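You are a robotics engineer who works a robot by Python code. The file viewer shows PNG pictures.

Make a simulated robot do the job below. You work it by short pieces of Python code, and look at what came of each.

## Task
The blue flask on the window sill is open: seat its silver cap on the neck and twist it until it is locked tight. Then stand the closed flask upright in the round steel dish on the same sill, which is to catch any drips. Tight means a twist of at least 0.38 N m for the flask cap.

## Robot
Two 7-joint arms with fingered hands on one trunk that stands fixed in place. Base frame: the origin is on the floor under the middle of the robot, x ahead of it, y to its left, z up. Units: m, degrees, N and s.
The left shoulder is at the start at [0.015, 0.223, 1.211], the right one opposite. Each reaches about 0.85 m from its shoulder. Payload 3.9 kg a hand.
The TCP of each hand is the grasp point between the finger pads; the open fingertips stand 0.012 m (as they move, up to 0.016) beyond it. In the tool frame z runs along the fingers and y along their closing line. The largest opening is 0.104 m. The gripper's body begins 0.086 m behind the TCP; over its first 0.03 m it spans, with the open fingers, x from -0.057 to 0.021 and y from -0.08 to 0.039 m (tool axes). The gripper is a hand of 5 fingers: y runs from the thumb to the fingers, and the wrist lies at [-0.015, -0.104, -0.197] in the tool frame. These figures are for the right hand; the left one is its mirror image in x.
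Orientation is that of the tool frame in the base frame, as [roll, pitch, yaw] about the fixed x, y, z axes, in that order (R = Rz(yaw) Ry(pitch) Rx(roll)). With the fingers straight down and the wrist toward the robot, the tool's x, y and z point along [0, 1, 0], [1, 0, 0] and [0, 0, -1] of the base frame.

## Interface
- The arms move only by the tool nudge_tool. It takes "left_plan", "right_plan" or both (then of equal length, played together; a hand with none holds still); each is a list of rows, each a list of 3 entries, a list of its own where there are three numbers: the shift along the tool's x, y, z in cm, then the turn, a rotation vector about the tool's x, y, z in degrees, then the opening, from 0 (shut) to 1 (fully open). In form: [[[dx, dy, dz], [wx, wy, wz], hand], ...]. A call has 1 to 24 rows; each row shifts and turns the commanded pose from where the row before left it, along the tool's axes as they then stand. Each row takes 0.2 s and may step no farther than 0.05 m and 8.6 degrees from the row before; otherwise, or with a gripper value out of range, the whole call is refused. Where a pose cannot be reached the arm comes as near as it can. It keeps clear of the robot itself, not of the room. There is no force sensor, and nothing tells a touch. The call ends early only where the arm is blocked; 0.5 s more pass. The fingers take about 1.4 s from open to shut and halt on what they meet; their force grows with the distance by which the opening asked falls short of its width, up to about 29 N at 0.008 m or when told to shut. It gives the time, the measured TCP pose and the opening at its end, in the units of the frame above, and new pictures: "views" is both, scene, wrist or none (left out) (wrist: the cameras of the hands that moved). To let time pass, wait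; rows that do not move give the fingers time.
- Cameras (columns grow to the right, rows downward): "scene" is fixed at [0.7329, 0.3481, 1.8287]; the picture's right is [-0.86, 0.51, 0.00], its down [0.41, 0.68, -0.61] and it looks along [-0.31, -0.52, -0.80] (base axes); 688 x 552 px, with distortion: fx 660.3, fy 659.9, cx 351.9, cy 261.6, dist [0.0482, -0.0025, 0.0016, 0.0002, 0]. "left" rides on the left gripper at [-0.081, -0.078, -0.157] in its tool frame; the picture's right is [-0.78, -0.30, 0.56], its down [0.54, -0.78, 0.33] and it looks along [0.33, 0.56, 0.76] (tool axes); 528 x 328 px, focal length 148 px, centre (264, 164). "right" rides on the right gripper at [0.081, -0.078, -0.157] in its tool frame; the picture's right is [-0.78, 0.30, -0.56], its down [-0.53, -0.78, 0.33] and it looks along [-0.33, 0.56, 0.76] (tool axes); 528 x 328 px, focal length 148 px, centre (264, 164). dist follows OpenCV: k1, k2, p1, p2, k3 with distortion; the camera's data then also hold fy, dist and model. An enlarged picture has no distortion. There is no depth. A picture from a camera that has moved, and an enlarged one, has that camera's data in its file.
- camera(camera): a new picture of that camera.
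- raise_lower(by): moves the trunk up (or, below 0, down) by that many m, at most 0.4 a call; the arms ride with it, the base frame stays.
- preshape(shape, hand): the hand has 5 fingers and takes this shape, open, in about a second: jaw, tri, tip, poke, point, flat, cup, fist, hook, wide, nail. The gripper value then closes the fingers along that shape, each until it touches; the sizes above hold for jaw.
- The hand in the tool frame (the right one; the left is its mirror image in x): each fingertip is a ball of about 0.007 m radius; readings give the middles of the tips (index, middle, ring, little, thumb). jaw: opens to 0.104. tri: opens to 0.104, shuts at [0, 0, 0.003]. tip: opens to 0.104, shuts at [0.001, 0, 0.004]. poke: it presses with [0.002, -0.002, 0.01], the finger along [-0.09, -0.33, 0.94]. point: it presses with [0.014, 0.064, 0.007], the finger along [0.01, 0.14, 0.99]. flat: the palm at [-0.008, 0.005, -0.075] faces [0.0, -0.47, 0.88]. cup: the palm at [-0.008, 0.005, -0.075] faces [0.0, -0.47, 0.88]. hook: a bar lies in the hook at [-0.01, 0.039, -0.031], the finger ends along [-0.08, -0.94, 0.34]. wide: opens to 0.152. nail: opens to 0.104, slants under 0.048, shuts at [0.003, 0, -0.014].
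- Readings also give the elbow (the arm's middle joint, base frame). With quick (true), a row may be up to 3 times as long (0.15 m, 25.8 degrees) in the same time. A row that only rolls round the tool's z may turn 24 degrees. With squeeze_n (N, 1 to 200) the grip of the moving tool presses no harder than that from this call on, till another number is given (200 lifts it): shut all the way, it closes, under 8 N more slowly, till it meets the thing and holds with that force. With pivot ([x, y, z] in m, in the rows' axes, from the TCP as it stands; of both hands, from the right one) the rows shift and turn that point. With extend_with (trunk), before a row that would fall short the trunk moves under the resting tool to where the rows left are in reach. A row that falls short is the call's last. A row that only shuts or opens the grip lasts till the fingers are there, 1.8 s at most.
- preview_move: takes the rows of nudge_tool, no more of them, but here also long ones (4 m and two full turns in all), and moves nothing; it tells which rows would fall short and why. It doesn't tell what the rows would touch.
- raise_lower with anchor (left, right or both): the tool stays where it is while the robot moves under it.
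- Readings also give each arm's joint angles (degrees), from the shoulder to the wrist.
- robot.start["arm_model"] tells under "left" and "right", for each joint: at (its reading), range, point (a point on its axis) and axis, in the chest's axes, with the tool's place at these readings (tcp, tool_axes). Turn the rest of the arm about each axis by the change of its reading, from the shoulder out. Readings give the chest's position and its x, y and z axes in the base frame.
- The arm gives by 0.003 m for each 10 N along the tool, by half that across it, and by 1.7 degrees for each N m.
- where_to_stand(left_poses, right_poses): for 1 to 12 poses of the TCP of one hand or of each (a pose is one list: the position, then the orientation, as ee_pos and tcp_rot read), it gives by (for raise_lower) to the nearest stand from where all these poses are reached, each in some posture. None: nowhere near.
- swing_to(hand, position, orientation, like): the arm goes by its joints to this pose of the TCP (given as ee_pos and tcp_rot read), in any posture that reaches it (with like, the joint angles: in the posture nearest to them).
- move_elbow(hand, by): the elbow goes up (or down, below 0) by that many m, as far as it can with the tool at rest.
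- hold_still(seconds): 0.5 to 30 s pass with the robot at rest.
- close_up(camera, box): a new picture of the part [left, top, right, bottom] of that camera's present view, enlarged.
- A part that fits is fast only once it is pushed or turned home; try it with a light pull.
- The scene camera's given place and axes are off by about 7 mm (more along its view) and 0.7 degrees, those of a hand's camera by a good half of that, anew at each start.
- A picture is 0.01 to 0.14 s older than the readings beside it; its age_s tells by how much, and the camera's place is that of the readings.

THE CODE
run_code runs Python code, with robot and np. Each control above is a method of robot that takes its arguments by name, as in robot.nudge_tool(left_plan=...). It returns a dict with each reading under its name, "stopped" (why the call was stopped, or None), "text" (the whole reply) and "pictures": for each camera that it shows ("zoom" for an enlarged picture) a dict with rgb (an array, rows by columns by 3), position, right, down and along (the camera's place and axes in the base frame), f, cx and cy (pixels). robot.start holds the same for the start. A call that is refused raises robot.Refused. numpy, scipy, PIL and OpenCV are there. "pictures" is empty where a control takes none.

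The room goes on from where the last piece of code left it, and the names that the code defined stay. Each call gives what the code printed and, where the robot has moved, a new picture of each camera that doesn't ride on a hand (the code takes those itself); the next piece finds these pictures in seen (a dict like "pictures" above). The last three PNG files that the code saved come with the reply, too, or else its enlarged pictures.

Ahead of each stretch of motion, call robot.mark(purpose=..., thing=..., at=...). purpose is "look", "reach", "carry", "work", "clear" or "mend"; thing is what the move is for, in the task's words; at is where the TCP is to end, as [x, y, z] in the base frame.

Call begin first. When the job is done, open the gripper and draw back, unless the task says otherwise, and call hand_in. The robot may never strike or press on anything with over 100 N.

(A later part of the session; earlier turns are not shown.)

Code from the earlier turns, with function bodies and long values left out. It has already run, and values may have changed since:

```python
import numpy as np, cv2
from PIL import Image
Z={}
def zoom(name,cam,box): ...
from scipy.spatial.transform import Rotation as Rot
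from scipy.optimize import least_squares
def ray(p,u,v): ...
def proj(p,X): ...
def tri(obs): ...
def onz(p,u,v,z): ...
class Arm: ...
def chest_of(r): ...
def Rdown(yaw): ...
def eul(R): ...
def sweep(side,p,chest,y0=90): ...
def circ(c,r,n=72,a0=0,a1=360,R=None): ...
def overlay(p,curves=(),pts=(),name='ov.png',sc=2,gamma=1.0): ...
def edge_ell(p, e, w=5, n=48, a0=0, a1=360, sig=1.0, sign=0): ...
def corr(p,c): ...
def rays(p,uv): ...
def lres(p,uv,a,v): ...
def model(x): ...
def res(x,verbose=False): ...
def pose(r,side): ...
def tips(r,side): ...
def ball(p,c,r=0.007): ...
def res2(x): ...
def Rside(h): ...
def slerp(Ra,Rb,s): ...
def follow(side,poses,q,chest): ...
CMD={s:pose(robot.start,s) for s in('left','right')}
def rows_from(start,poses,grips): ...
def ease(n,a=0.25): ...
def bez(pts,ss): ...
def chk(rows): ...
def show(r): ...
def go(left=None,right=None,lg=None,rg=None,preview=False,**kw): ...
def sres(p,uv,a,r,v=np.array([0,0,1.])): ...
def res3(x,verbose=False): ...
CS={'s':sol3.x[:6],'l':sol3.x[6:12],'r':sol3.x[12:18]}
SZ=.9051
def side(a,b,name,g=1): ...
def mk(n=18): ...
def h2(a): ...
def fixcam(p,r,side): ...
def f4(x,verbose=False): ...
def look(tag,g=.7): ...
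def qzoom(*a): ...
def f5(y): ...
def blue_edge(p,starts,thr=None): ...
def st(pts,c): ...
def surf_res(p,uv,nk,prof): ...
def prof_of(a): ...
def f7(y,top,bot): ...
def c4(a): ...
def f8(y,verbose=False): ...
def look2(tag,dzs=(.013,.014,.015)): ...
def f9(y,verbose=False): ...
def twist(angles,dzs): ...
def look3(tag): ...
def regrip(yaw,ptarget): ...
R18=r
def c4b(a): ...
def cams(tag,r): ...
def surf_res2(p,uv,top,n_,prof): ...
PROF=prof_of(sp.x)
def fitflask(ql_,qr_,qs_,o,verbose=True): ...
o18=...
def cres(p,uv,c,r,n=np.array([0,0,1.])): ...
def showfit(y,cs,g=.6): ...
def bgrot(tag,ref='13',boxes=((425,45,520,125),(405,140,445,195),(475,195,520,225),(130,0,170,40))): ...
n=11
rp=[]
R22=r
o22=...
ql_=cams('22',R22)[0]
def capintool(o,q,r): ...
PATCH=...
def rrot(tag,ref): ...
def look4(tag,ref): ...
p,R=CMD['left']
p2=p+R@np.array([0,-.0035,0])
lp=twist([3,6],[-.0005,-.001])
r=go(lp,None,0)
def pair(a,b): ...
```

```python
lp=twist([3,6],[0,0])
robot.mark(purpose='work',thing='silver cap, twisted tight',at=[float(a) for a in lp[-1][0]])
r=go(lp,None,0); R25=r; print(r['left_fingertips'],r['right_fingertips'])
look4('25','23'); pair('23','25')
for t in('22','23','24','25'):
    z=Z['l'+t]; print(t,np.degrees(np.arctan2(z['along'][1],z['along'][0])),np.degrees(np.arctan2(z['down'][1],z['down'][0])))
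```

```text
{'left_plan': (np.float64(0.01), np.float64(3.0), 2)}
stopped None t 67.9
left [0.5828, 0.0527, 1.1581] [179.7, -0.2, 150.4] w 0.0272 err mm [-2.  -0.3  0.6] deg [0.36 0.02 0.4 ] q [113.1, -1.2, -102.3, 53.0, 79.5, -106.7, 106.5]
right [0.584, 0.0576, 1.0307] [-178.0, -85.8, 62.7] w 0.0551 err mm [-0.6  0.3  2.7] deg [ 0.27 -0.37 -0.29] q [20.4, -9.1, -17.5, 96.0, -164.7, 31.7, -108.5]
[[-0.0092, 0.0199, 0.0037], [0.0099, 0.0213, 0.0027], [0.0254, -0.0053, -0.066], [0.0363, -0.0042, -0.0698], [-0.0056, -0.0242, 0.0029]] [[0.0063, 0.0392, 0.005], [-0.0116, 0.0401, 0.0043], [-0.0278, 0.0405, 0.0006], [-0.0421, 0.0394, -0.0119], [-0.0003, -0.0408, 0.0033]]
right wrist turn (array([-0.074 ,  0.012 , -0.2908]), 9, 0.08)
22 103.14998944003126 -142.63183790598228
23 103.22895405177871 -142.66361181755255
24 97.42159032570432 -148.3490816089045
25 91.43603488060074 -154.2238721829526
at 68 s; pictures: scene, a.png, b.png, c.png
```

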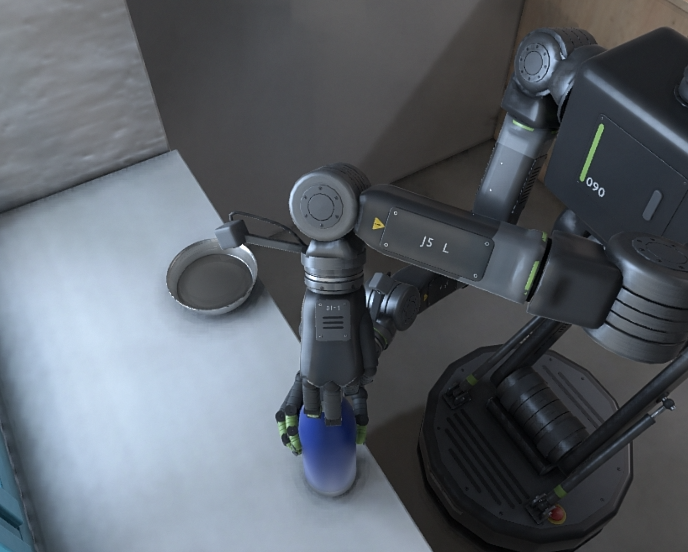

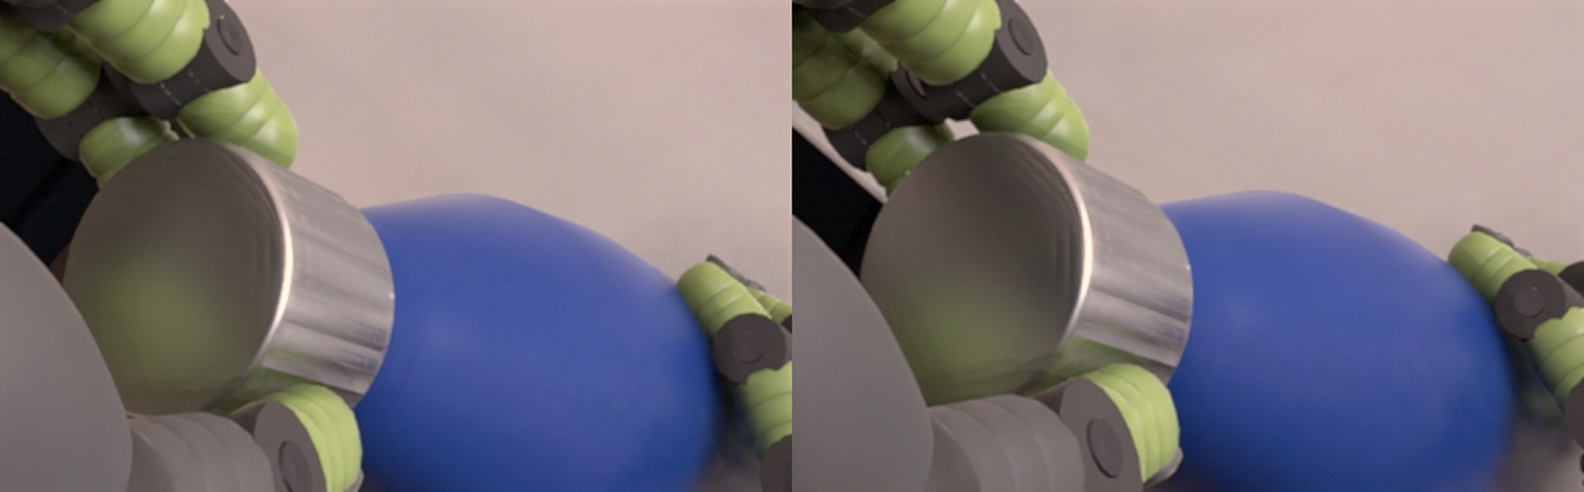

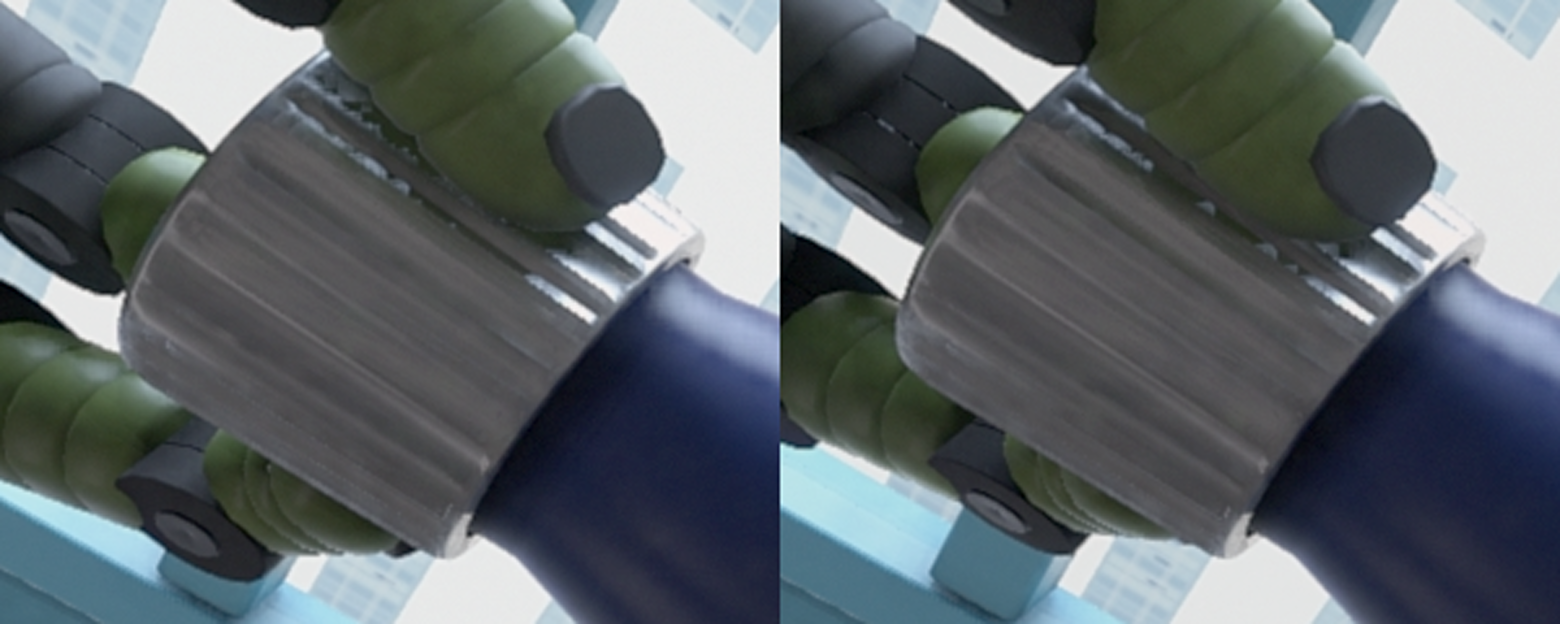

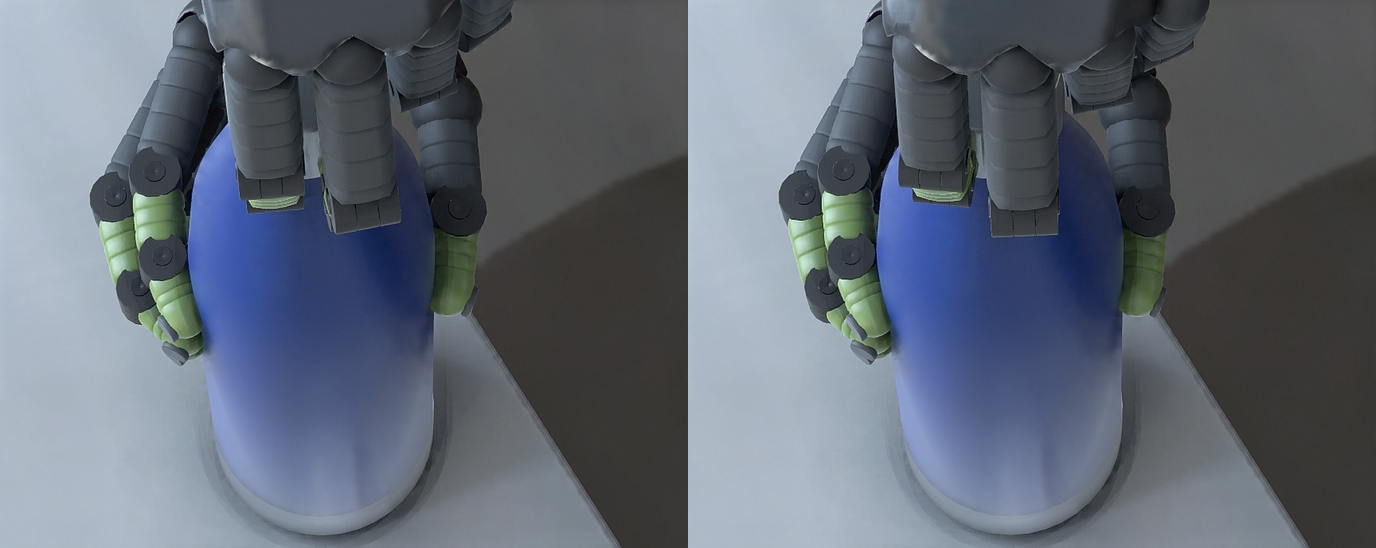

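```python
lp=twist([3,6],[0,0])
robot.mark(purpose='work',thing='silver cap, twisted tight',at=[float(a) for a in lp[-1][0]])
r=go(lp,None,0); R26=r; print(r['left_fingertips'],r['right_fingertips'])
look4('26','23'); pair('23','26')
for t in('23','24','25','26'):
    z=Z['l'+t]; print(t,np.degrees(np.arctan2(z['along'][1],z['along'][0])),np.degrees(np.arctan2(z['down'][1],z['down'][0])))
```

```text
{'left_plan': (np.float64(0.01), np.float64(3.0), 2)}
stopped None t 68.9
left [0.5844, 0.0527, 1.1576] [179.8, 0.2, 144.7] w 0.0268 err mm [-0.5 -0.1  0.1] deg [ 0.05 -0.28  0.7 ] q [113.4, 1.3, -101.5, 57.4, 78.5, -104.1, 103.6]
right [0.5855, 0.0564, 1.0307] [-178.7, -85.8, 63.0] w 0.0552 err mm [ 0.9 -0.9  2.7] deg [ 0.25 -0.42 -0.69] q [20.3, -9.6, -17.2, 95.9, -165.4, 31.8, -108.4]
[[-0.0088, 0.0204, 0.0036], [0.01, 0.0201, 0.0019], [0.0254, -0.0053, -0.066], [0.0363, -0.0042, -0.0698], [-0.0033, -0.0248, 0.0032]] [[0.0063, 0.0392, 0.005], [-0.01, 0.0399, 0.0045], [-0.0278, 0.0405, 0.0006], [-0.0432, 0.0384, -0.0121], [0.0004, -0.0394, 0.0033]]
right wrist turn (array([-0.0398,  0.1223, -0.6666]), 9, 0.15)
23 103.22895405177871 -142.66361181755255
24 97.42159032570432 -148.3490816089045
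25 91.43603488060074 -154.2238721829526
26 85.74049957206874 -159.89697478950518
at 69 s; pictures: scene, a.png, b.png, c.png
```

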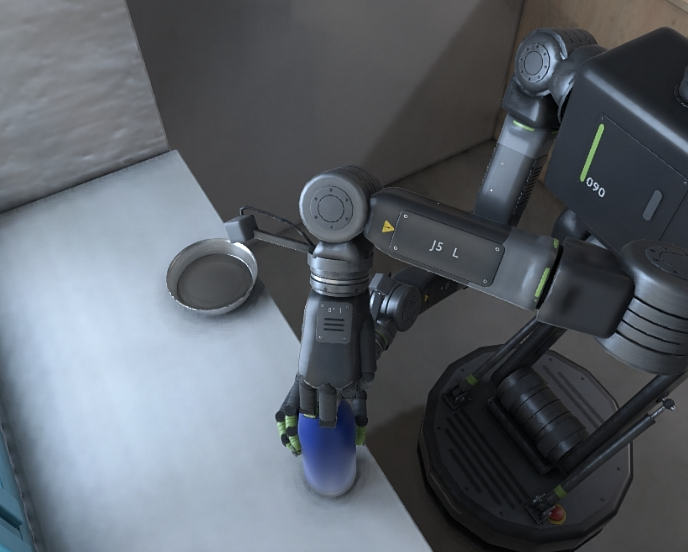

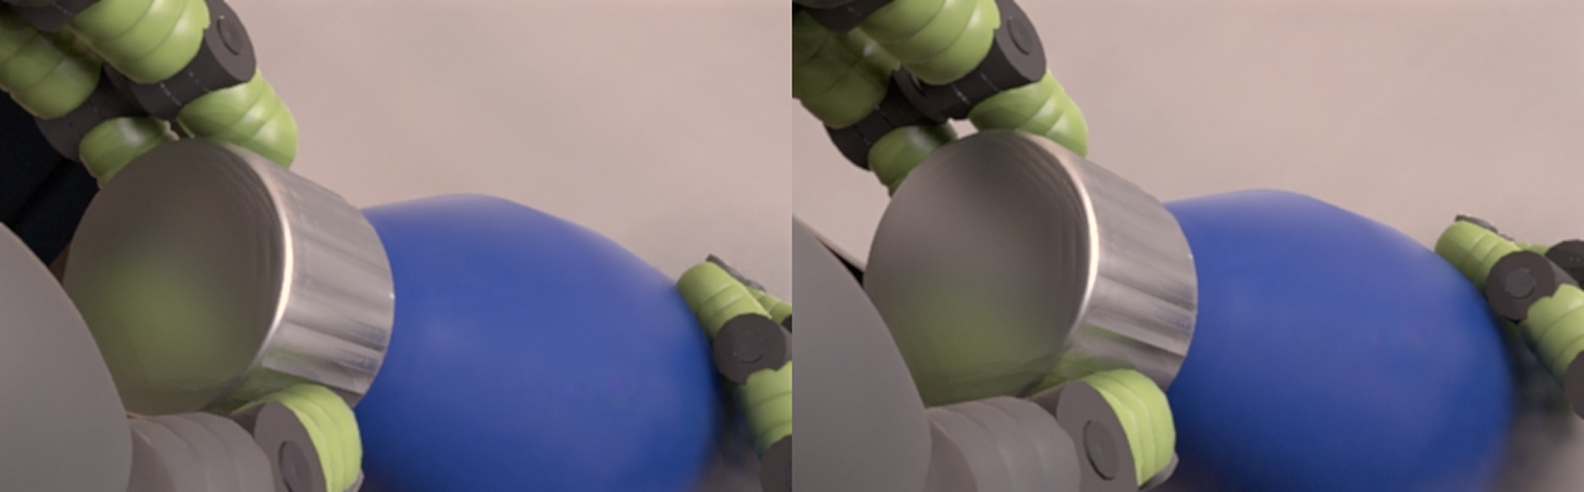

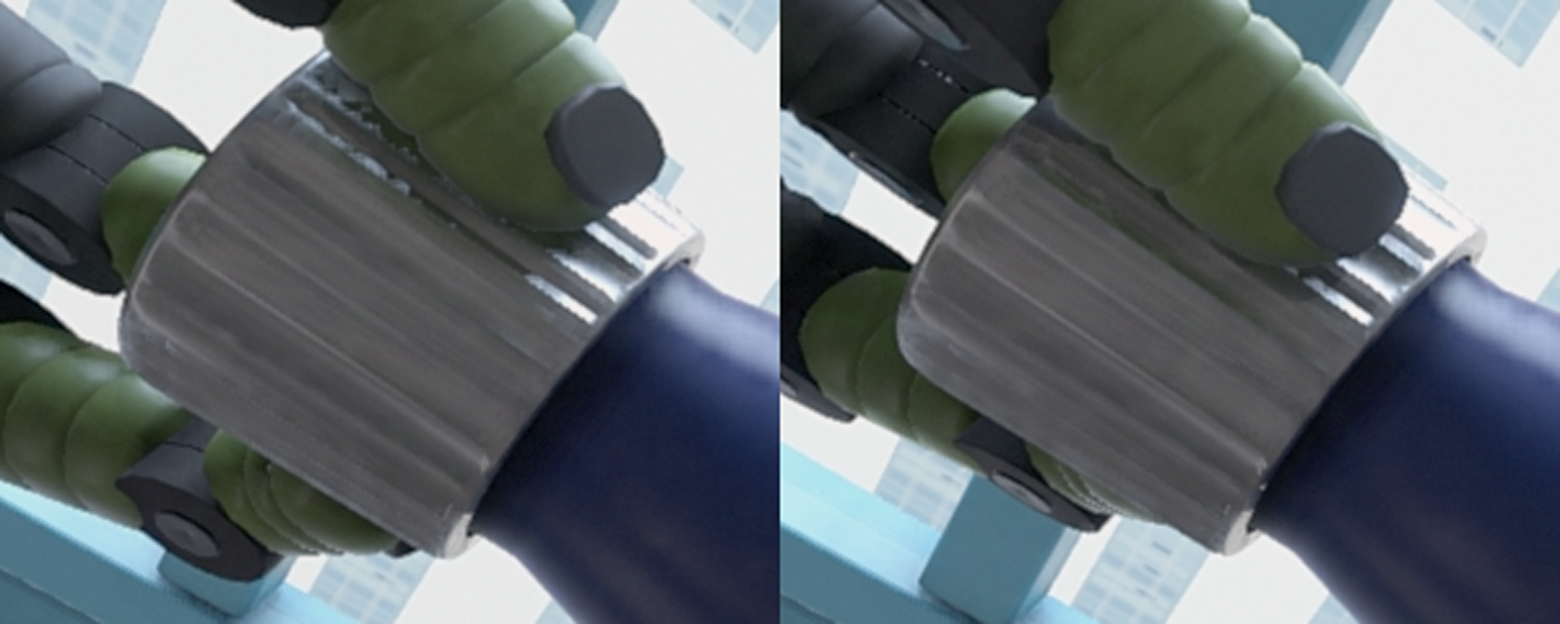

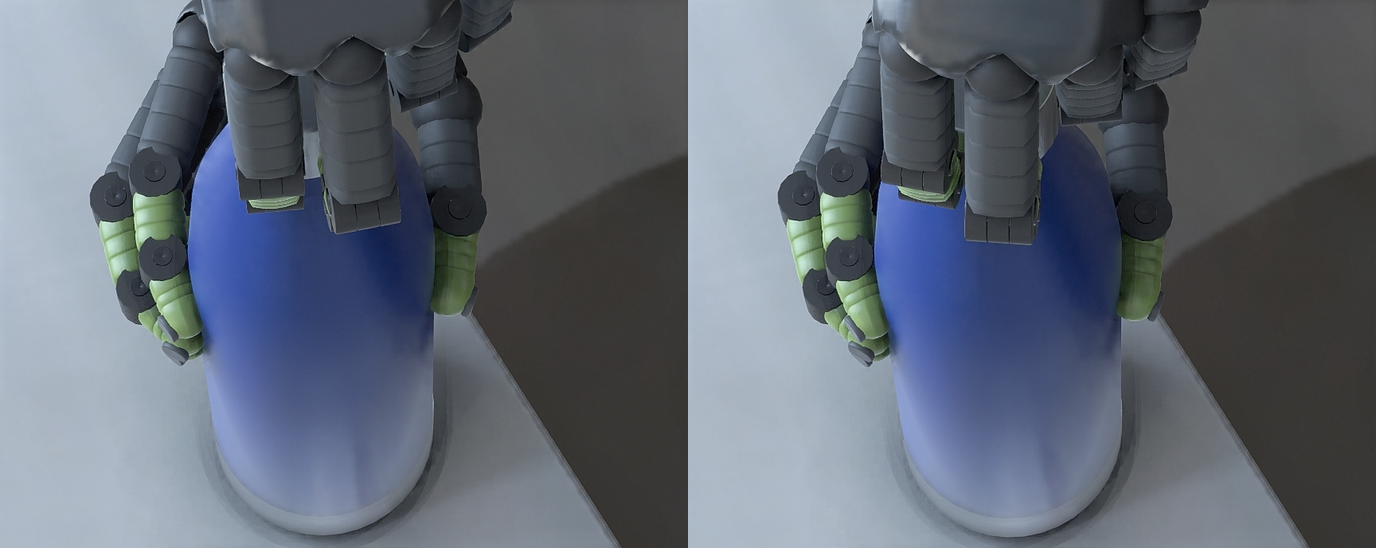

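```python
lp=twist([2.5,5],[0,0])
robot.mark(purpose='work',thing='silver cap, twisted tight',at=[float(a) for a in lp[-1][0]])
r=go(lp,None,0); R27=r; print(r['left_fingertips'],r['right_fingertips'])
look4('27','23'); pair('23','27')
for t in('23','26','27'):
    z=Z['l'+t]; print(t,np.degrees(np.arctan2(z['along'][1],z['along'][0])),np.degrees(np.arctan2(z['down'][1],z['down'][0])))
```

```text
{'left_plan': (np.float64(0.01), np.float64(2.5), 2)}
stopped None t 69.7
left [0.5837, 0.0554, 1.1569] [179.9, 0.0, 140.2] w 0.0266 err mm [-1.3  2.7 -0.6] deg [ 0.08 -0.06  1.2 ] q [113.6, 3.3, -100.9, 61.0, 77.8, -102.2, 101.4]
right [0.5852, 0.0576, 1.0297] [-179.4, -85.7, 63.6] w 0.0547 err mm [0.6 0.3 1.7] deg [ 0.14 -0.42 -0.79] q [20.2, -9.9, -17.1, 95.9, -165.9, 31.7, -108.4]
[[-0.0088, 0.0204, 0.0036], [0.01, 0.0201, 0.0019], [0.0254, -0.0053, -0.066], [0.0363, -0.0042, -0.0698], [-0.0022, -0.0239, 0.0035]] [[0.0061, 0.0375, 0.0045], [-0.01, 0.0399, 0.0045], [-0.0278, 0.0405, 0.0006], [-0.0432, 0.0384, -0.0121], [0.0004, -0.0394, 0.0033]]
right wrist turn (array([-0.1054,  0.109 , -0.9088]), 9, 0.11)
23 103.22895405177871 -142.66361181755255
26 85.74049957206874 -159.89697478950518
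27 81.1326627303752 -164.40787000708715
at 70 s; pictures: scene, a.png, b.png, c.png
```

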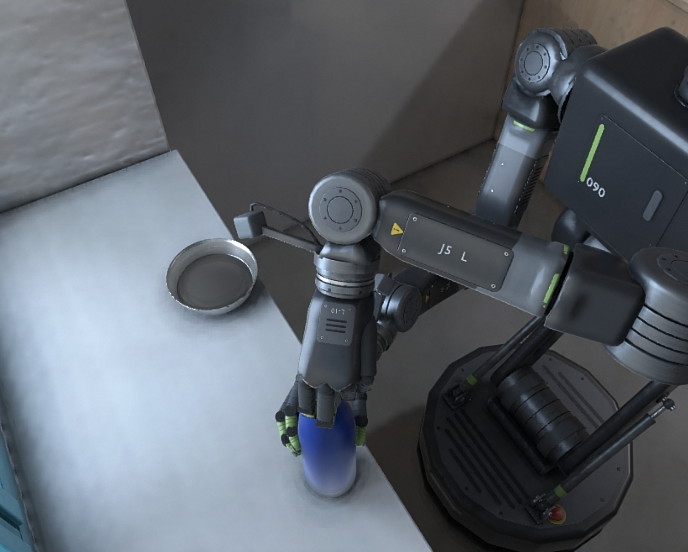

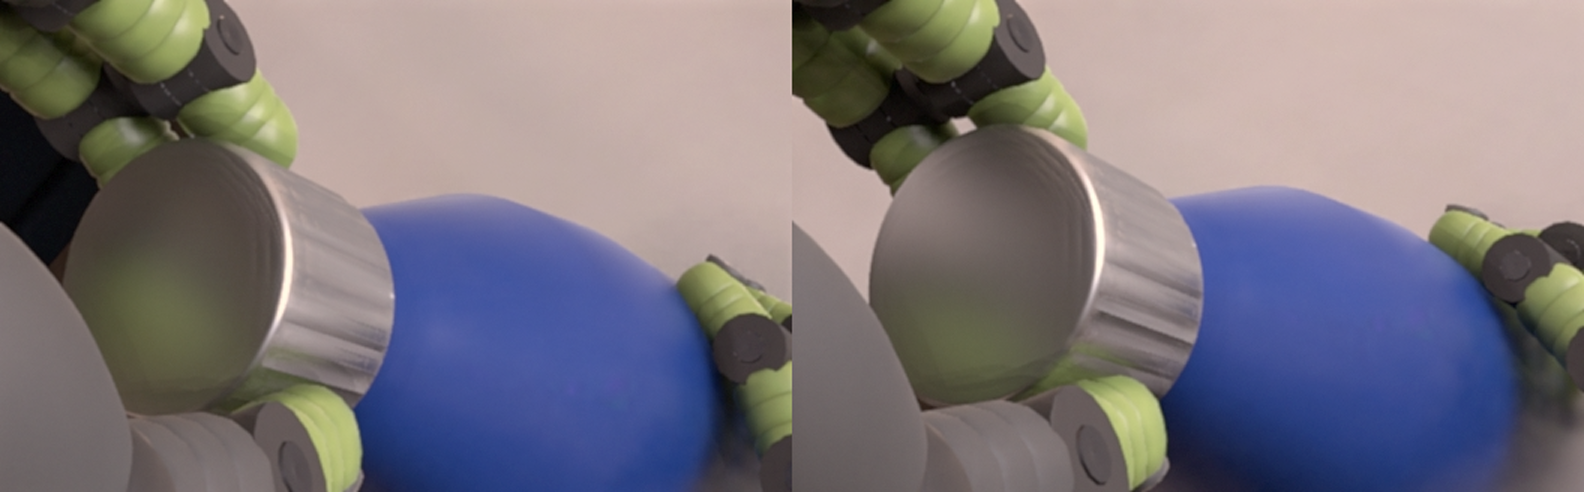

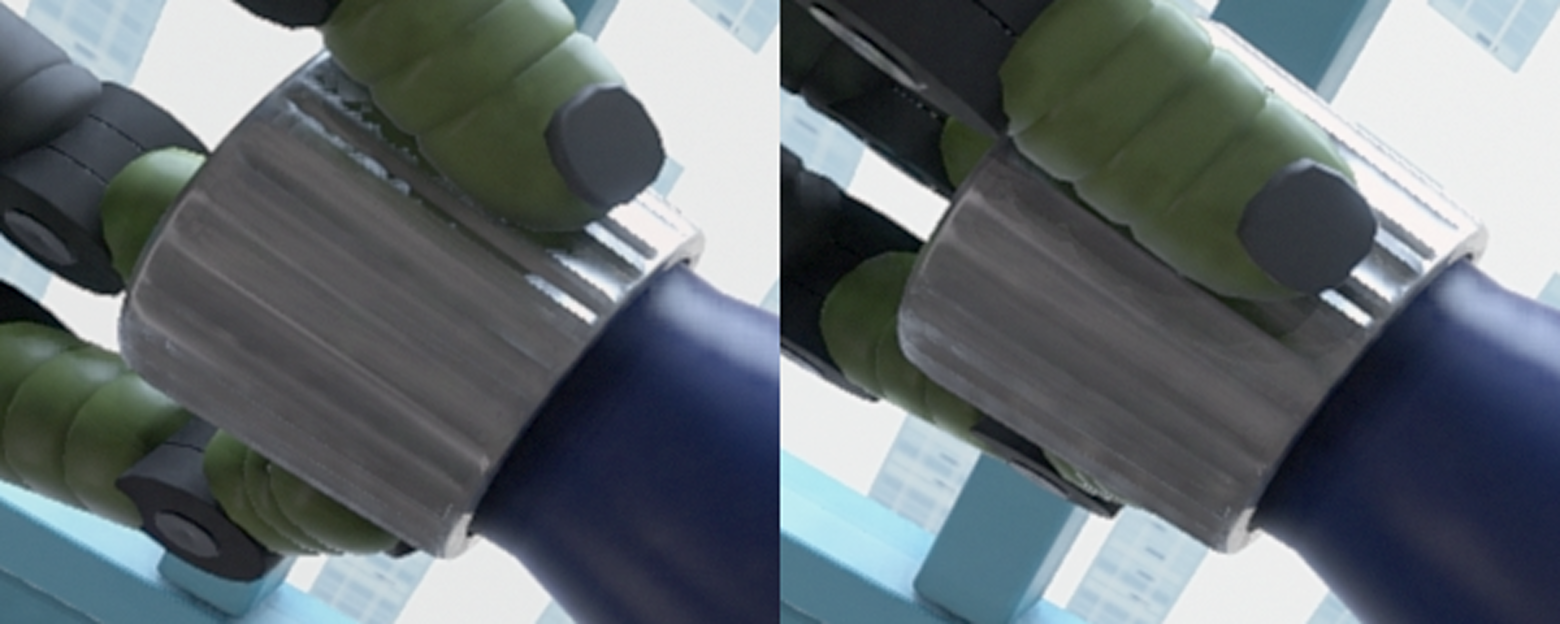

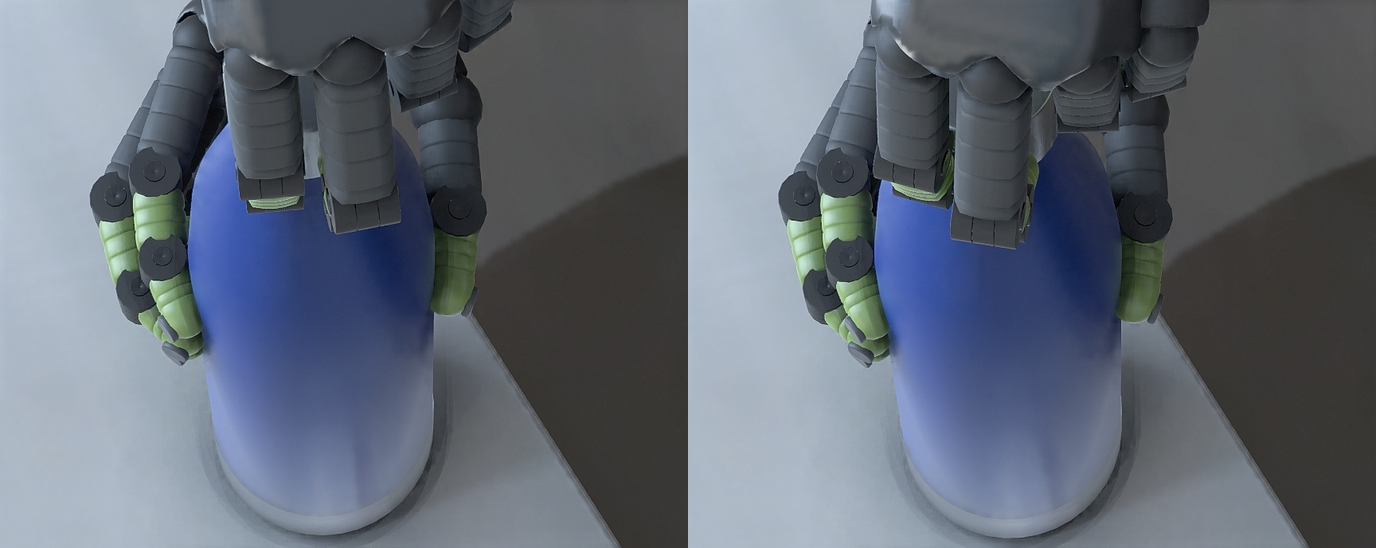

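```python
p,R=CMD['left']; n=9; ss=ease(n,.25); pe=np.array([.50,.21,1.25])
pl=bez([p,p+[0,0,.07],p+[-.01,.03,.09],pe],ss)
lp=[(p,R)]+[(pl[i],slerp(R,Rdown(110),ss[i]**2)) for i in range(n)]
for a,_ in lp: print(a)
g=[.7]+list(np.linspace(.75,1,n))
robot.mark(purpose='clear',thing='silver cap',at=[float(a) for a in pe])
r=go(lp,None,g); R28=r
look4('28','23')
qzoom('sdish','scene',[155,230,270,325]); overlay(Z['sdish'],name='a.png')
```

```text
[0.585  0.0527 1.1575]
[0.5849 0.053  1.1685]
[0.5836 0.0563 1.1915]
[0.5769 0.0711 1.2192]
[0.5642 0.0962 1.2352]
[0.5492 0.124  1.243 ]
[0.5335 0.1522 1.2469]
[0.5173 0.1803 1.249 ]
[0.5056 0.2005 1.2498]
[0.5  0.21 1.25]
{'left_plan': (np.float64(3.25), np.float64(6.37), 10)}
stopped None t 73.8
left [0.5011, 0.2082, 1.2507] [179.9, -0.1, 110.1] w 0.1004 err mm [ 1.1 -1.8  0.7] deg [ 0.13 -0.06  0.1 ] q [124.1, 41.0, -91.7, 96.3, 81.0, -96.9, 71.3]
right [0.5845, 0.0569, 1.0302] [178.8, -86.0, 66.0] w 0.0546 err mm [-0.1 -0.4  2.2] deg [ 0.36 -0.66 -0.18] q [20.3, -8.6, -17.7, 95.6, -164.2, 31.1, -108.6]
right wrist turn (array([-0.061 ,  0.0031, -0.1879]), 9, 0.08)
at 74 s; pictures: scene, c.png, sdish.png, a.png
```

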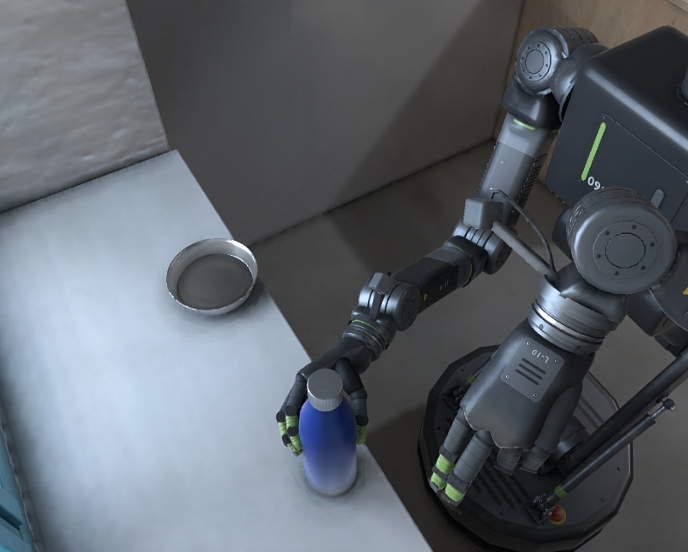

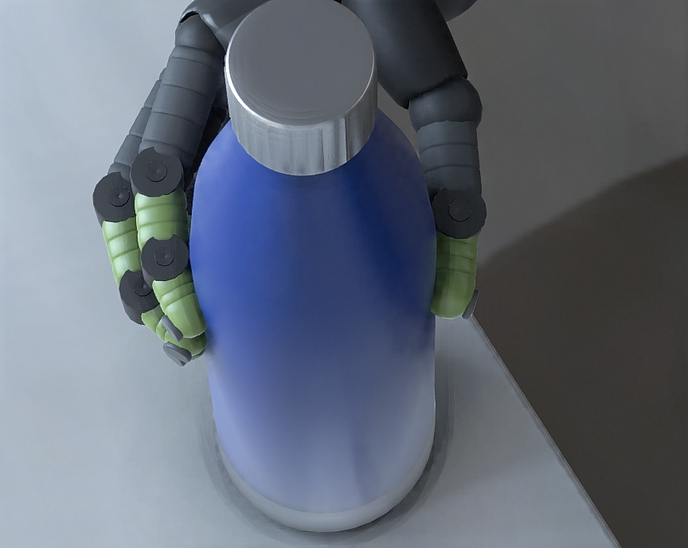

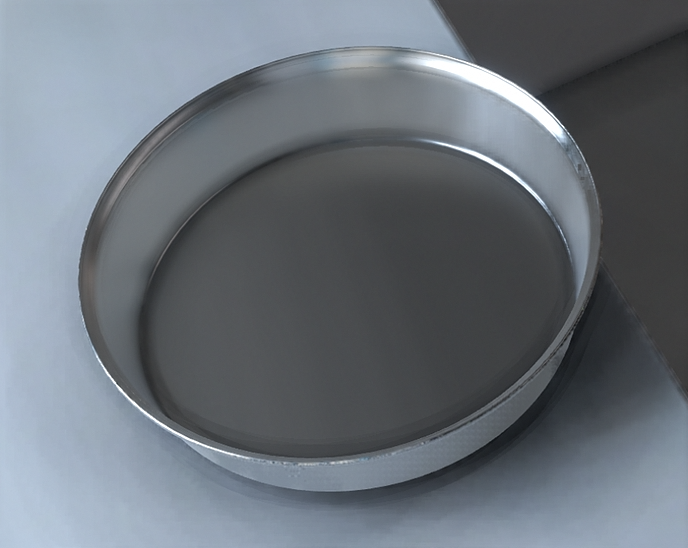

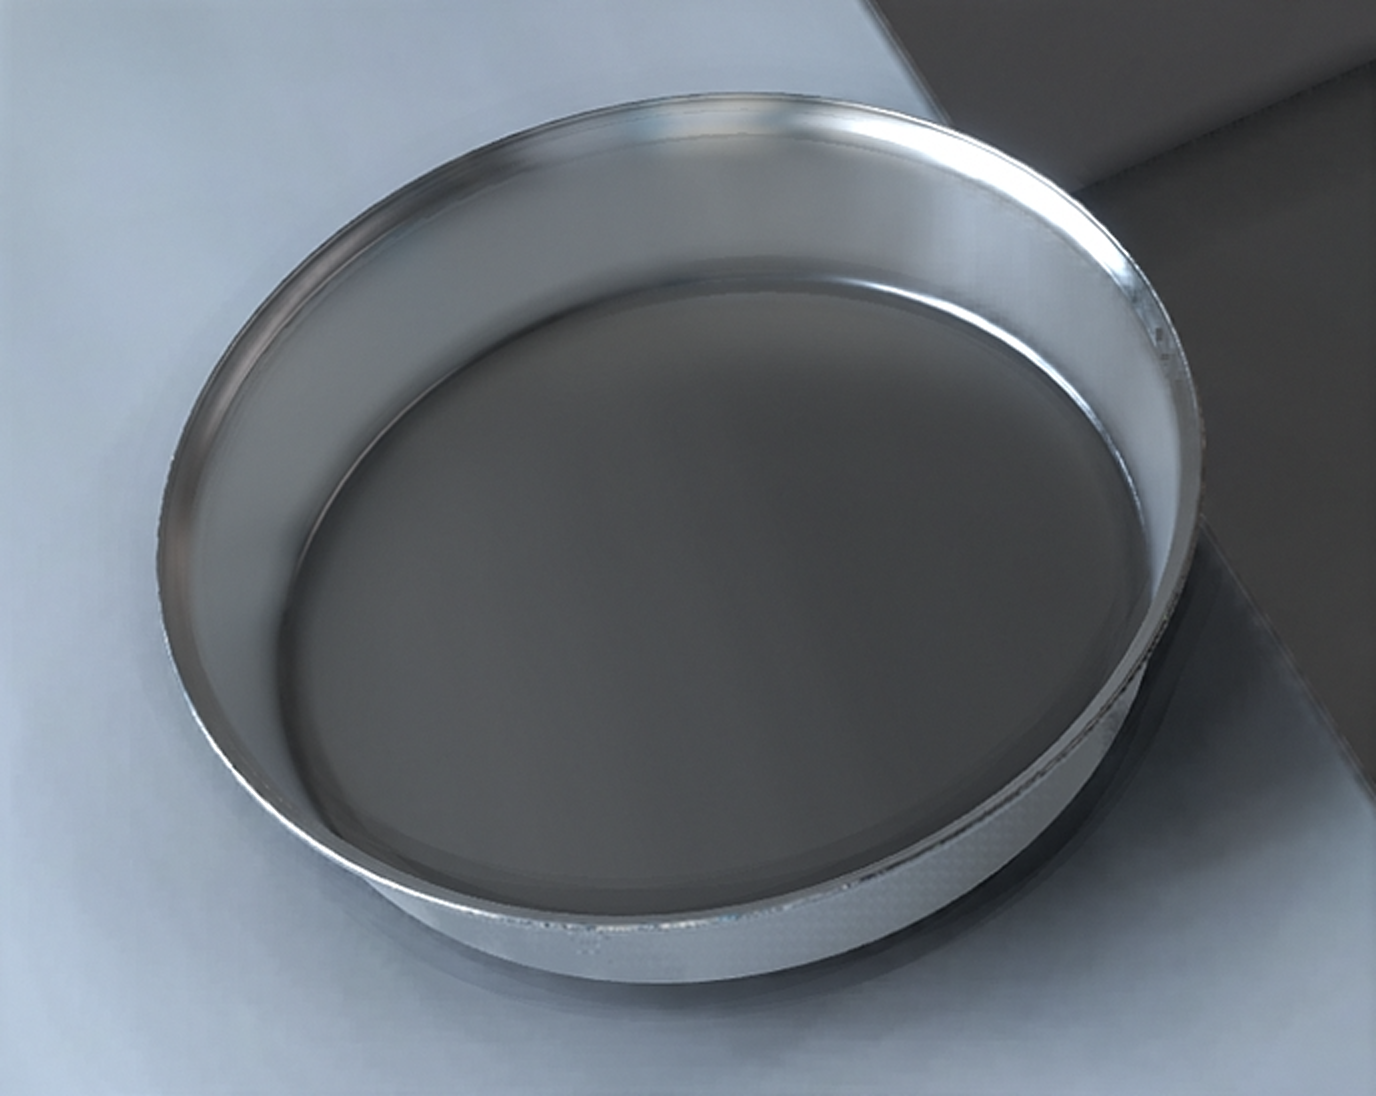

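```python
q=corr(Z['sdish'],CS['s'])
rim=h2([(157,570),(220,350),(400,190),(730,92),(950,130),(1130,260),(1203,470),(1140,680),(900,862),(620,930),(380,880),(220,750)])
flo=h2([(285,650),(320,515),(410,408),(560,315),(720,282),(880,285),(1020,350),(1110,445),(1148,540),(310,790)])
bot=h2([(420,920),(540,968),(670,983),(800,966),(950,903),(1070,800),(1120,730)])
f=lambda a:np.r_[cres(q,rim,[a[0],a[1],a[2]],a[3]),cres(q,flo,[a[0],a[1],a[4]],a[5]),cres(q,bot,[a[0],a[1],SZ+.001],a[6]),(a[2]-.9469),(a[6]-a[5]-.002)*.1]/.0003
s=least_squares(f,[.589,-.323,.947,.0745,.908,.062,.064],x_scale=.001); print(s.x,s.fun.std())
DISH=s.x[:2]
fl=np.array([.5825,.0537]); p,R=CMD['right']
n=21; ss=ease(n,.22); dyaw=-22
f0=np.r_[fl,0]; path=np.array([[*fl,0],[*fl,.05],[*fl,.085],[fl[0],fl[1]-.05,.08],[.587,-.15,.06],[DISH[0],DISH[1]+.03,.085],[*DISH,.10],[*DISH,.06],[*DISH,.018]])
pp=bez(path,ss); rp=[]
for a,s_ in zip(pp,ss):
    Q=Rot.from_euler('z',dyaw*s_,degrees=True).as_matrix(); rp.append((a+Q@(p-f0),Q@R))
    print(a,round(np.linalg.norm(a[:2]-DISH),3),'base z',round(SZ+a[2]-.001,4))
r=go(None,rp,None,0,preview=True)
```

```text
[ 0.5893 -0.3238  0.9459  0.0748  0.9157  0.0633  0.0595] 2.2778842212260066
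[0.5825 0.0537 0.0066] 0.378 base z 0.9107
[0.5825 0.0534 0.0182] 0.377 base z 0.9223
[0.5825 0.051  0.0345] 0.375 base z 0.9386
[0.5827 0.0398 0.0526] 0.364 base z 0.9567
[0.5831 0.0161 0.064 ] 0.34 base z 0.9681
[ 0.5836 -0.0106  0.0691] 0.313 base z 0.9732
[ 0.5841 -0.0377  0.0718] 0.286 base z 0.9759
[ 0.5846 -0.0648  0.0734] 0.259 base z 0.9775
[ 0.5852 -0.092   0.0746] 0.232 base z 0.9787
[ 0.5857 -0.1191  0.0755] 0.205 base z 0.9796
[ 0.5863 -0.1463  0.0763] 0.178 base z 0.9804
[ 0.5868 -0.1735  0.0771] 0.15 base z 0.9812
[ 0.5873 -0.2006  0.0777] 0.123 base z 0.9818
[ 0.5878 -0.2278  0.0781] 0.096 base z 0.9822
[ 0.5883 -0.255   0.0779] 0.069 base z 0.982
[ 0.5887 -0.2821  0.076 ] 0.042 base z 0.9801
[ 0.5891 -0.3075  0.0688] 0.016 base z 0.9729
[ 0.5893 -0.3208  0.0525] 0.003 base z 0.9566
[ 0.5893 -0.3235  0.0362] 0.0 base z 0.9403
[ 0.5893 -0.3238  0.0246] 0.0 base z 0.9287
[ 0.5893 -0.3238  0.018 ] 0.0 base z 0.9221
{'right_plan': (np.float64(2.73), np.float64(1.29), 21)}
right hand would fall short: row 1, 2, 3, 4 (row 1: the arm would meet the robot's body; short by 0.007 m and 0.0 degrees; another posture of the arm reaches the last pose; with extend_with the robot looks for a place from which the rows are in reach)
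right fingertips at the last pose, as now bent (base frame): [[0.62, -0.348, 1.047], [0.619, -0.35, 1.031], [0.617, -0.353, 1.014], [0.606, -0.362, 1.0], [0.566, -0.293, 1.043]]
at 74 s; pictures: scene
```

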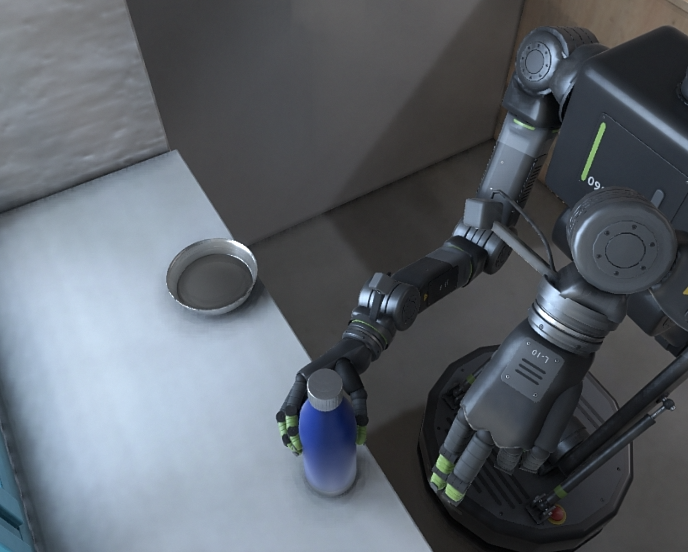

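```python
def carry(path,yawpts,n=20):
    ss=ease(n,.22); pp=bez(path,ss); p,R=CMD['right']; out=[]
    from scipy.interpolate import PchipInterpolator
    yw=PchipInterpolator(*zip(*yawpts))(ss)
    for a,w in zip(pp,yw):
        Q=Rot.from_euler('z',w,degrees=True).as_matrix(); out.append((a+Q@(p-f0),Q@R))
    return out,pp
tail=[[.587,-.15,.07],[DISH[0],DISH[1]+.03,.085],[*DISH,.10],[*DISH,.06],[*DISH,.022]]
V={'a':([[*fl,0],[fl[0],fl[1]-.025,.04],[fl[0],fl[1]-.07,.07]]+tail,[(0,0),(.2,0),(1,-20)]),
   'b':([[*fl,0],[fl[0],fl[1]-.045,.04],[fl[0],fl[1]-.09,.07]]+tail,[(0,0),(.2,0),(1,-20)]),
   'c':([[*fl,0],[fl[0],fl[1]-.025,.04],[fl[0],fl[1]-.07,.07]]+tail,[(0,0),(.12,3),(1,-20)])}
for k,(pa,yw) in V.items():
    rp,pp=carry(pa,yw); print(k,pp[:3]-f0); r=go(None,rp,None,0,preview=True)
```

```text
a [[ 0.     -0.0037  0.0055]
 [ 0.     -0.0111  0.0146]
 [ 0.0001 -0.0239  0.0256]]
{'right_plan': (np.float64(2.69), np.float64(2.35), 20)}
every row is in reach
right fingertips at the last pose, as now bent (base frame): [[0.62, -0.347, 1.051], [0.62, -0.348, 1.035], [0.618, -0.352, 1.018], [0.607, -0.361, 1.004], [0.565, -0.293, 1.047]]
b [[ 0.     -0.0049  0.0043]
 [ 0.     -0.0139  0.0118]
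 [ 0.0001 -0.0276  0.0216]]
{'right_plan': (np.float64(2.67), np.float64(2.35), 20)}
every row is in reach
right fingertips at the last pose, as now bent (base frame): [[0.62, -0.347, 1.051], [0.62, -0.349, 1.035], [0.618, -0.352, 1.018], [0.607, -0.361, 1.004], [0.565, -0.294, 1.047]]
c [[ 0.     -0.0037  0.0055]
 [ 0.     -0.0111  0.0146]
 [ 0.0001 -0.0239  0.0256]]
{'right_plan': (np.float64(2.69), np.float64(3.04), 20)}
every row is in reach
right fingertips at the last pose, as now bent (base frame): [[0.62, -0.347, 1.051], [0.62, -0.349, 1.035], [0.618, -0.352, 1.018], [0.607, -0.361, 1.004], [0.565, -0.294, 1.047]]
at 74 s; pictures: scene
```

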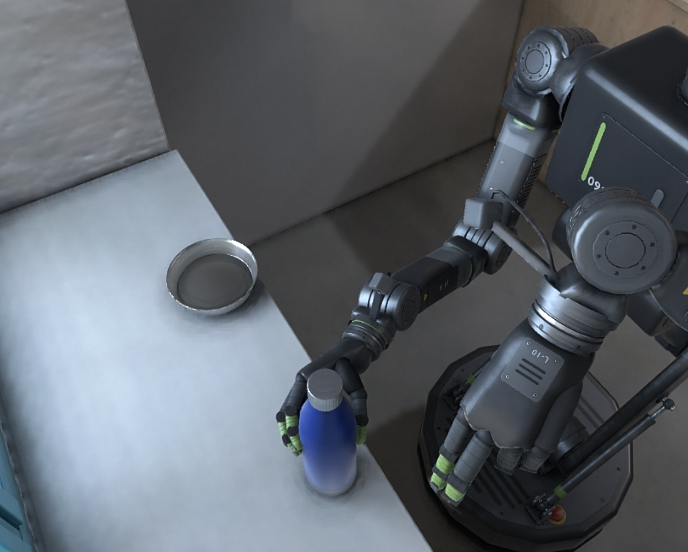

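```python
rp,pp=carry(*V['a'])
for a in pp:
    d=np.linalg.norm(a[:2]-DISH)
    if .015<d<.14: print(round(d,3),round(SZ+a[2]-.002,4)); assert SZ+a[2]>.962
robot.mark(purpose='carry',thing='closed blue flask into the round steel dish',at=[float(a) for a in rp[-1][0]])
r=go(None,rp,None,0,views='wrist'); R29=r
overlay(r['pictures']['right'],name='b.png',gamma=.7)
qzoom('s29','scene',[115,135,315,335]); overlay(Z['s29'],name='a.png',gamma=.8)
```

```text
0.125 0.9793
0.098 0.9811
0.072 0.982
0.045 0.9811
0.019 0.9753
{'right_plan': (np.float64(2.69), np.float64(2.35), 20)}
stopped None t 78.1
left [0.5007, 0.2077, 1.251] [-180.0, -0.2, 110.1] w 0.1004 err mm [ 0.7 -2.3  1. ] deg [0.19 0.07 0.1 ] q [124.2, 41.0, -91.6, 96.2, 81.2, -97.1, 71.2]
right [0.5912, -0.322, 1.0486] [-174.5, -86.4, 39.3] w 0.0539 err mm [-1.3 -0.8 -1.4] deg [ 0.7  -0.74 -0.2 ] q [12.9, 29.4, 5.0, 102.1, -137.3, 28.4, -103.1]
at 78 s; pictures: scene, b.png, s29.png, a.png
```

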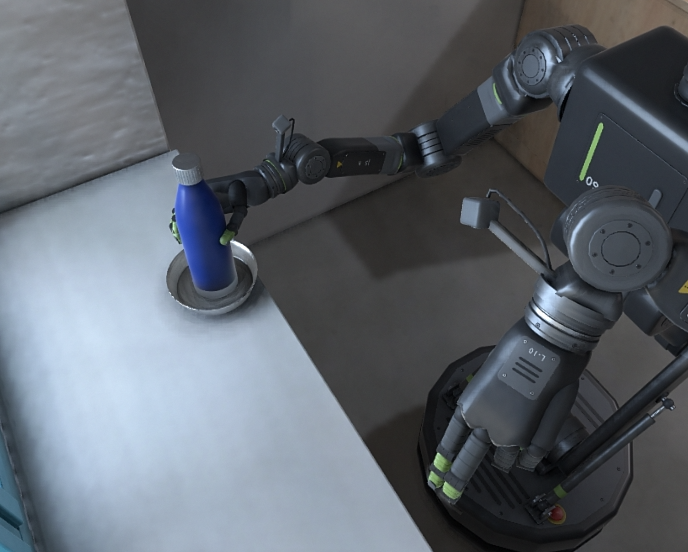

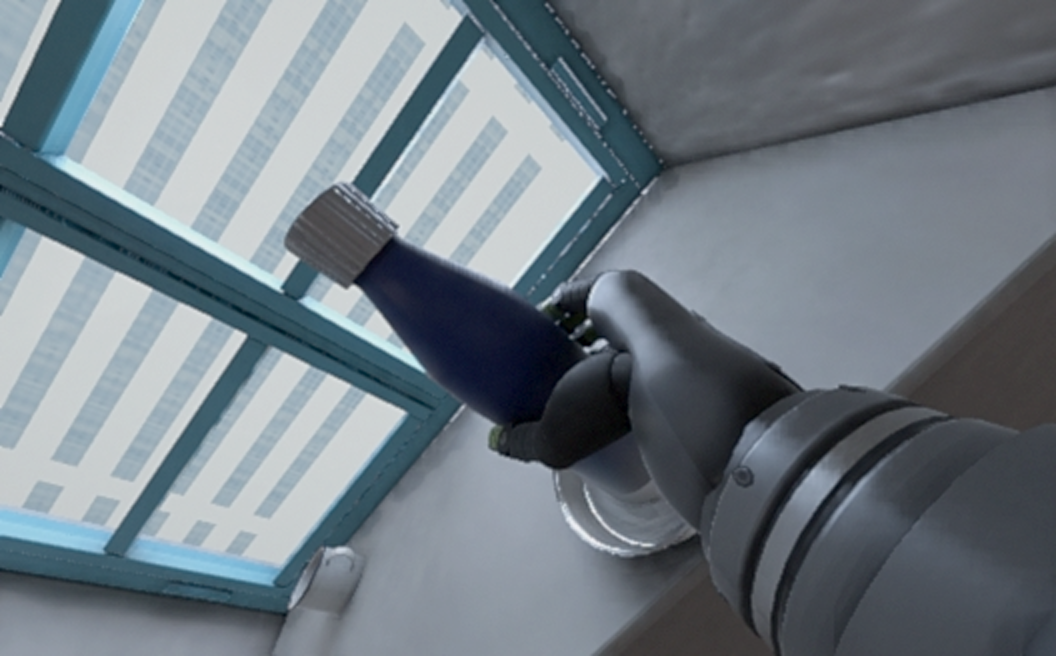

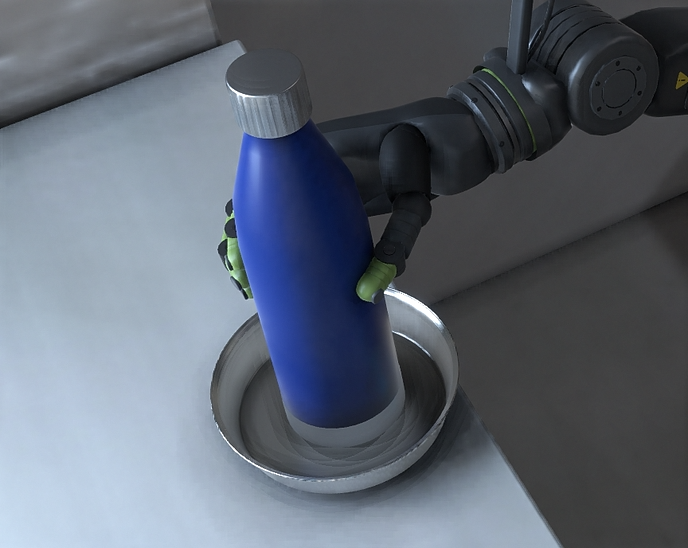

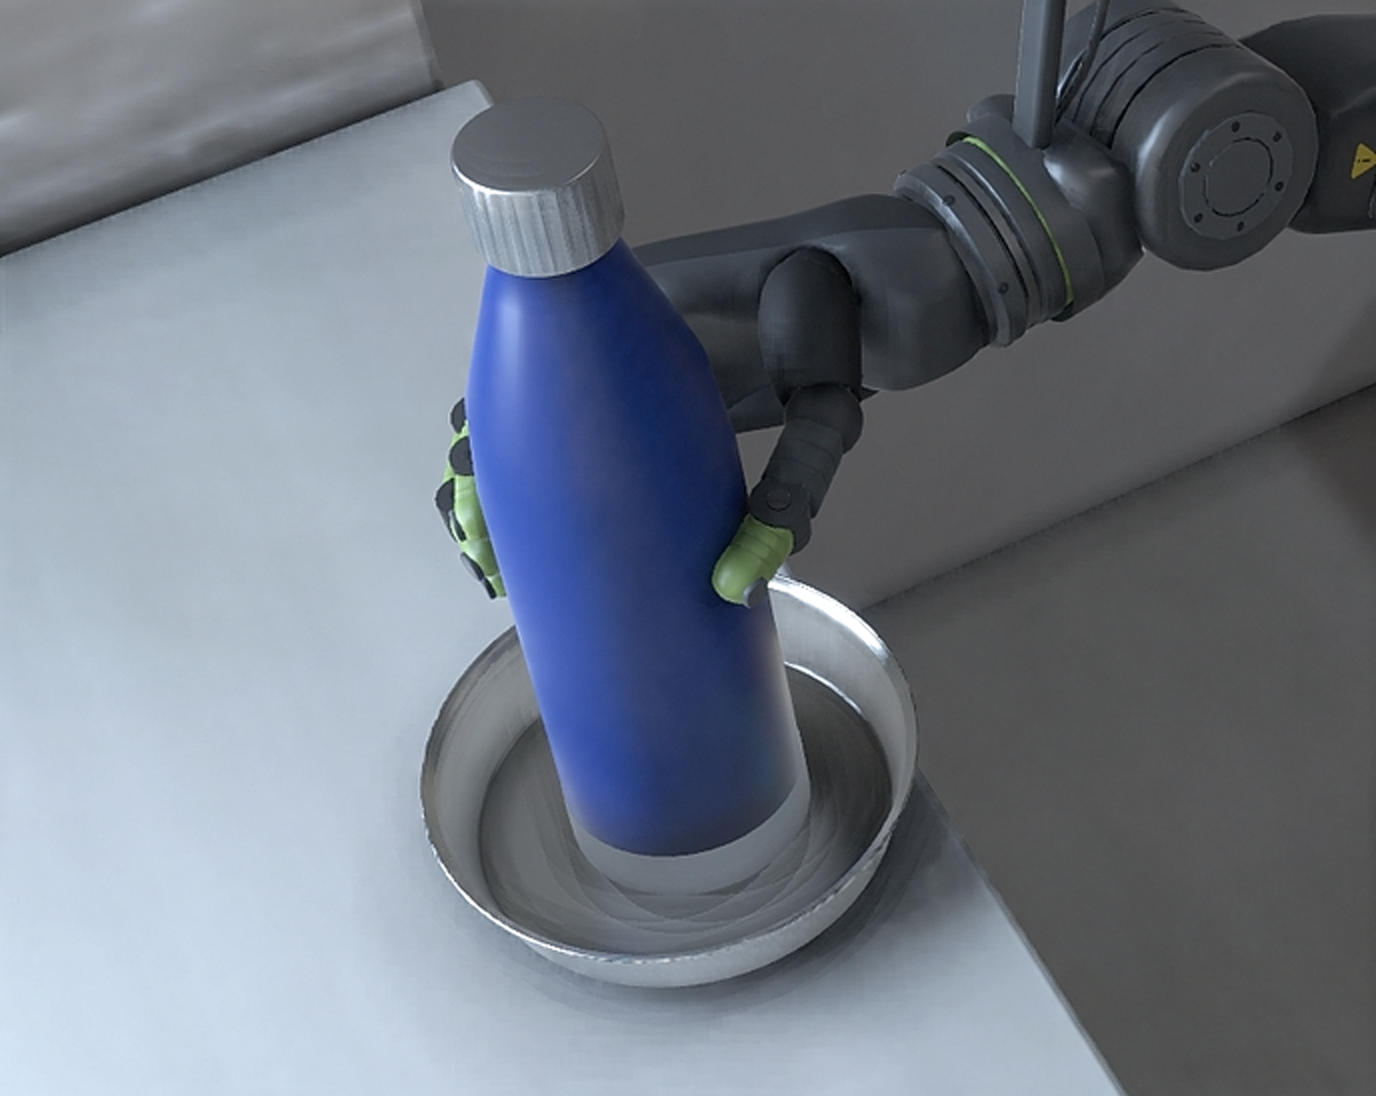

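```python
qzoom('r29','right',[125,80,335,255]); overlay(Z['r29'],name='b.png',gamma=.6)
qzoom('r29d','right',[262,215,362,290]); overlay(Z['r29d'],name='c.png',gamma=.8)
qs_=corr(Z['s29'],CS['s'])
sct=h2([(451,162),(480,115),(550,97),(598,115),(606,140),(585,175),(520,192),(470,182)]); scb=h2([(485,262),(540,277),(595,262),(622,228)])
sfs=h2([(530,670),(555,760),(765,590),(795,730),(482,300),(470,370),(670,305),(730,425)]); sbb=h2([(590,865),(640,890),(700,892),(760,872),(800,835)])
def f(y):
    top=y[:3]; n_=np.array([y[3],y[4],1.]);n_/=np.linalg.norm(n_); cb=top-.0137*n_
    return np.r_[cres(qs_,sct,cb+.0269*n_,.0191,n_)/.0005,cres(qs_,scb,cb,.0193,n_)/.0005,surf_res2(qs_,sfs,top,n_,PROF)/.0005,cres(qs_,sbb,top-.248*n_,.036,n_)/.001,(top[2]-1.1738)/.001]
s=least_squares(f,[.589,-.323,1.174,0,0],x_scale=.001); y=s.x; n_=np.array([y[3],y[4],1.]);n_/=np.linalg.norm(n_); print(y[:3],np.degrees(y[3:]),'base',y[:3]-.2503*n_,s.fun.std())
```

```text
[ 0.5809 -0.3341  1.1731] [-1.7971 -3.6208] base [ 0.5887 -0.3183  0.9234] 0.911975315355816
at 78 s; pictures: b.png, r29d.png, c.png
```

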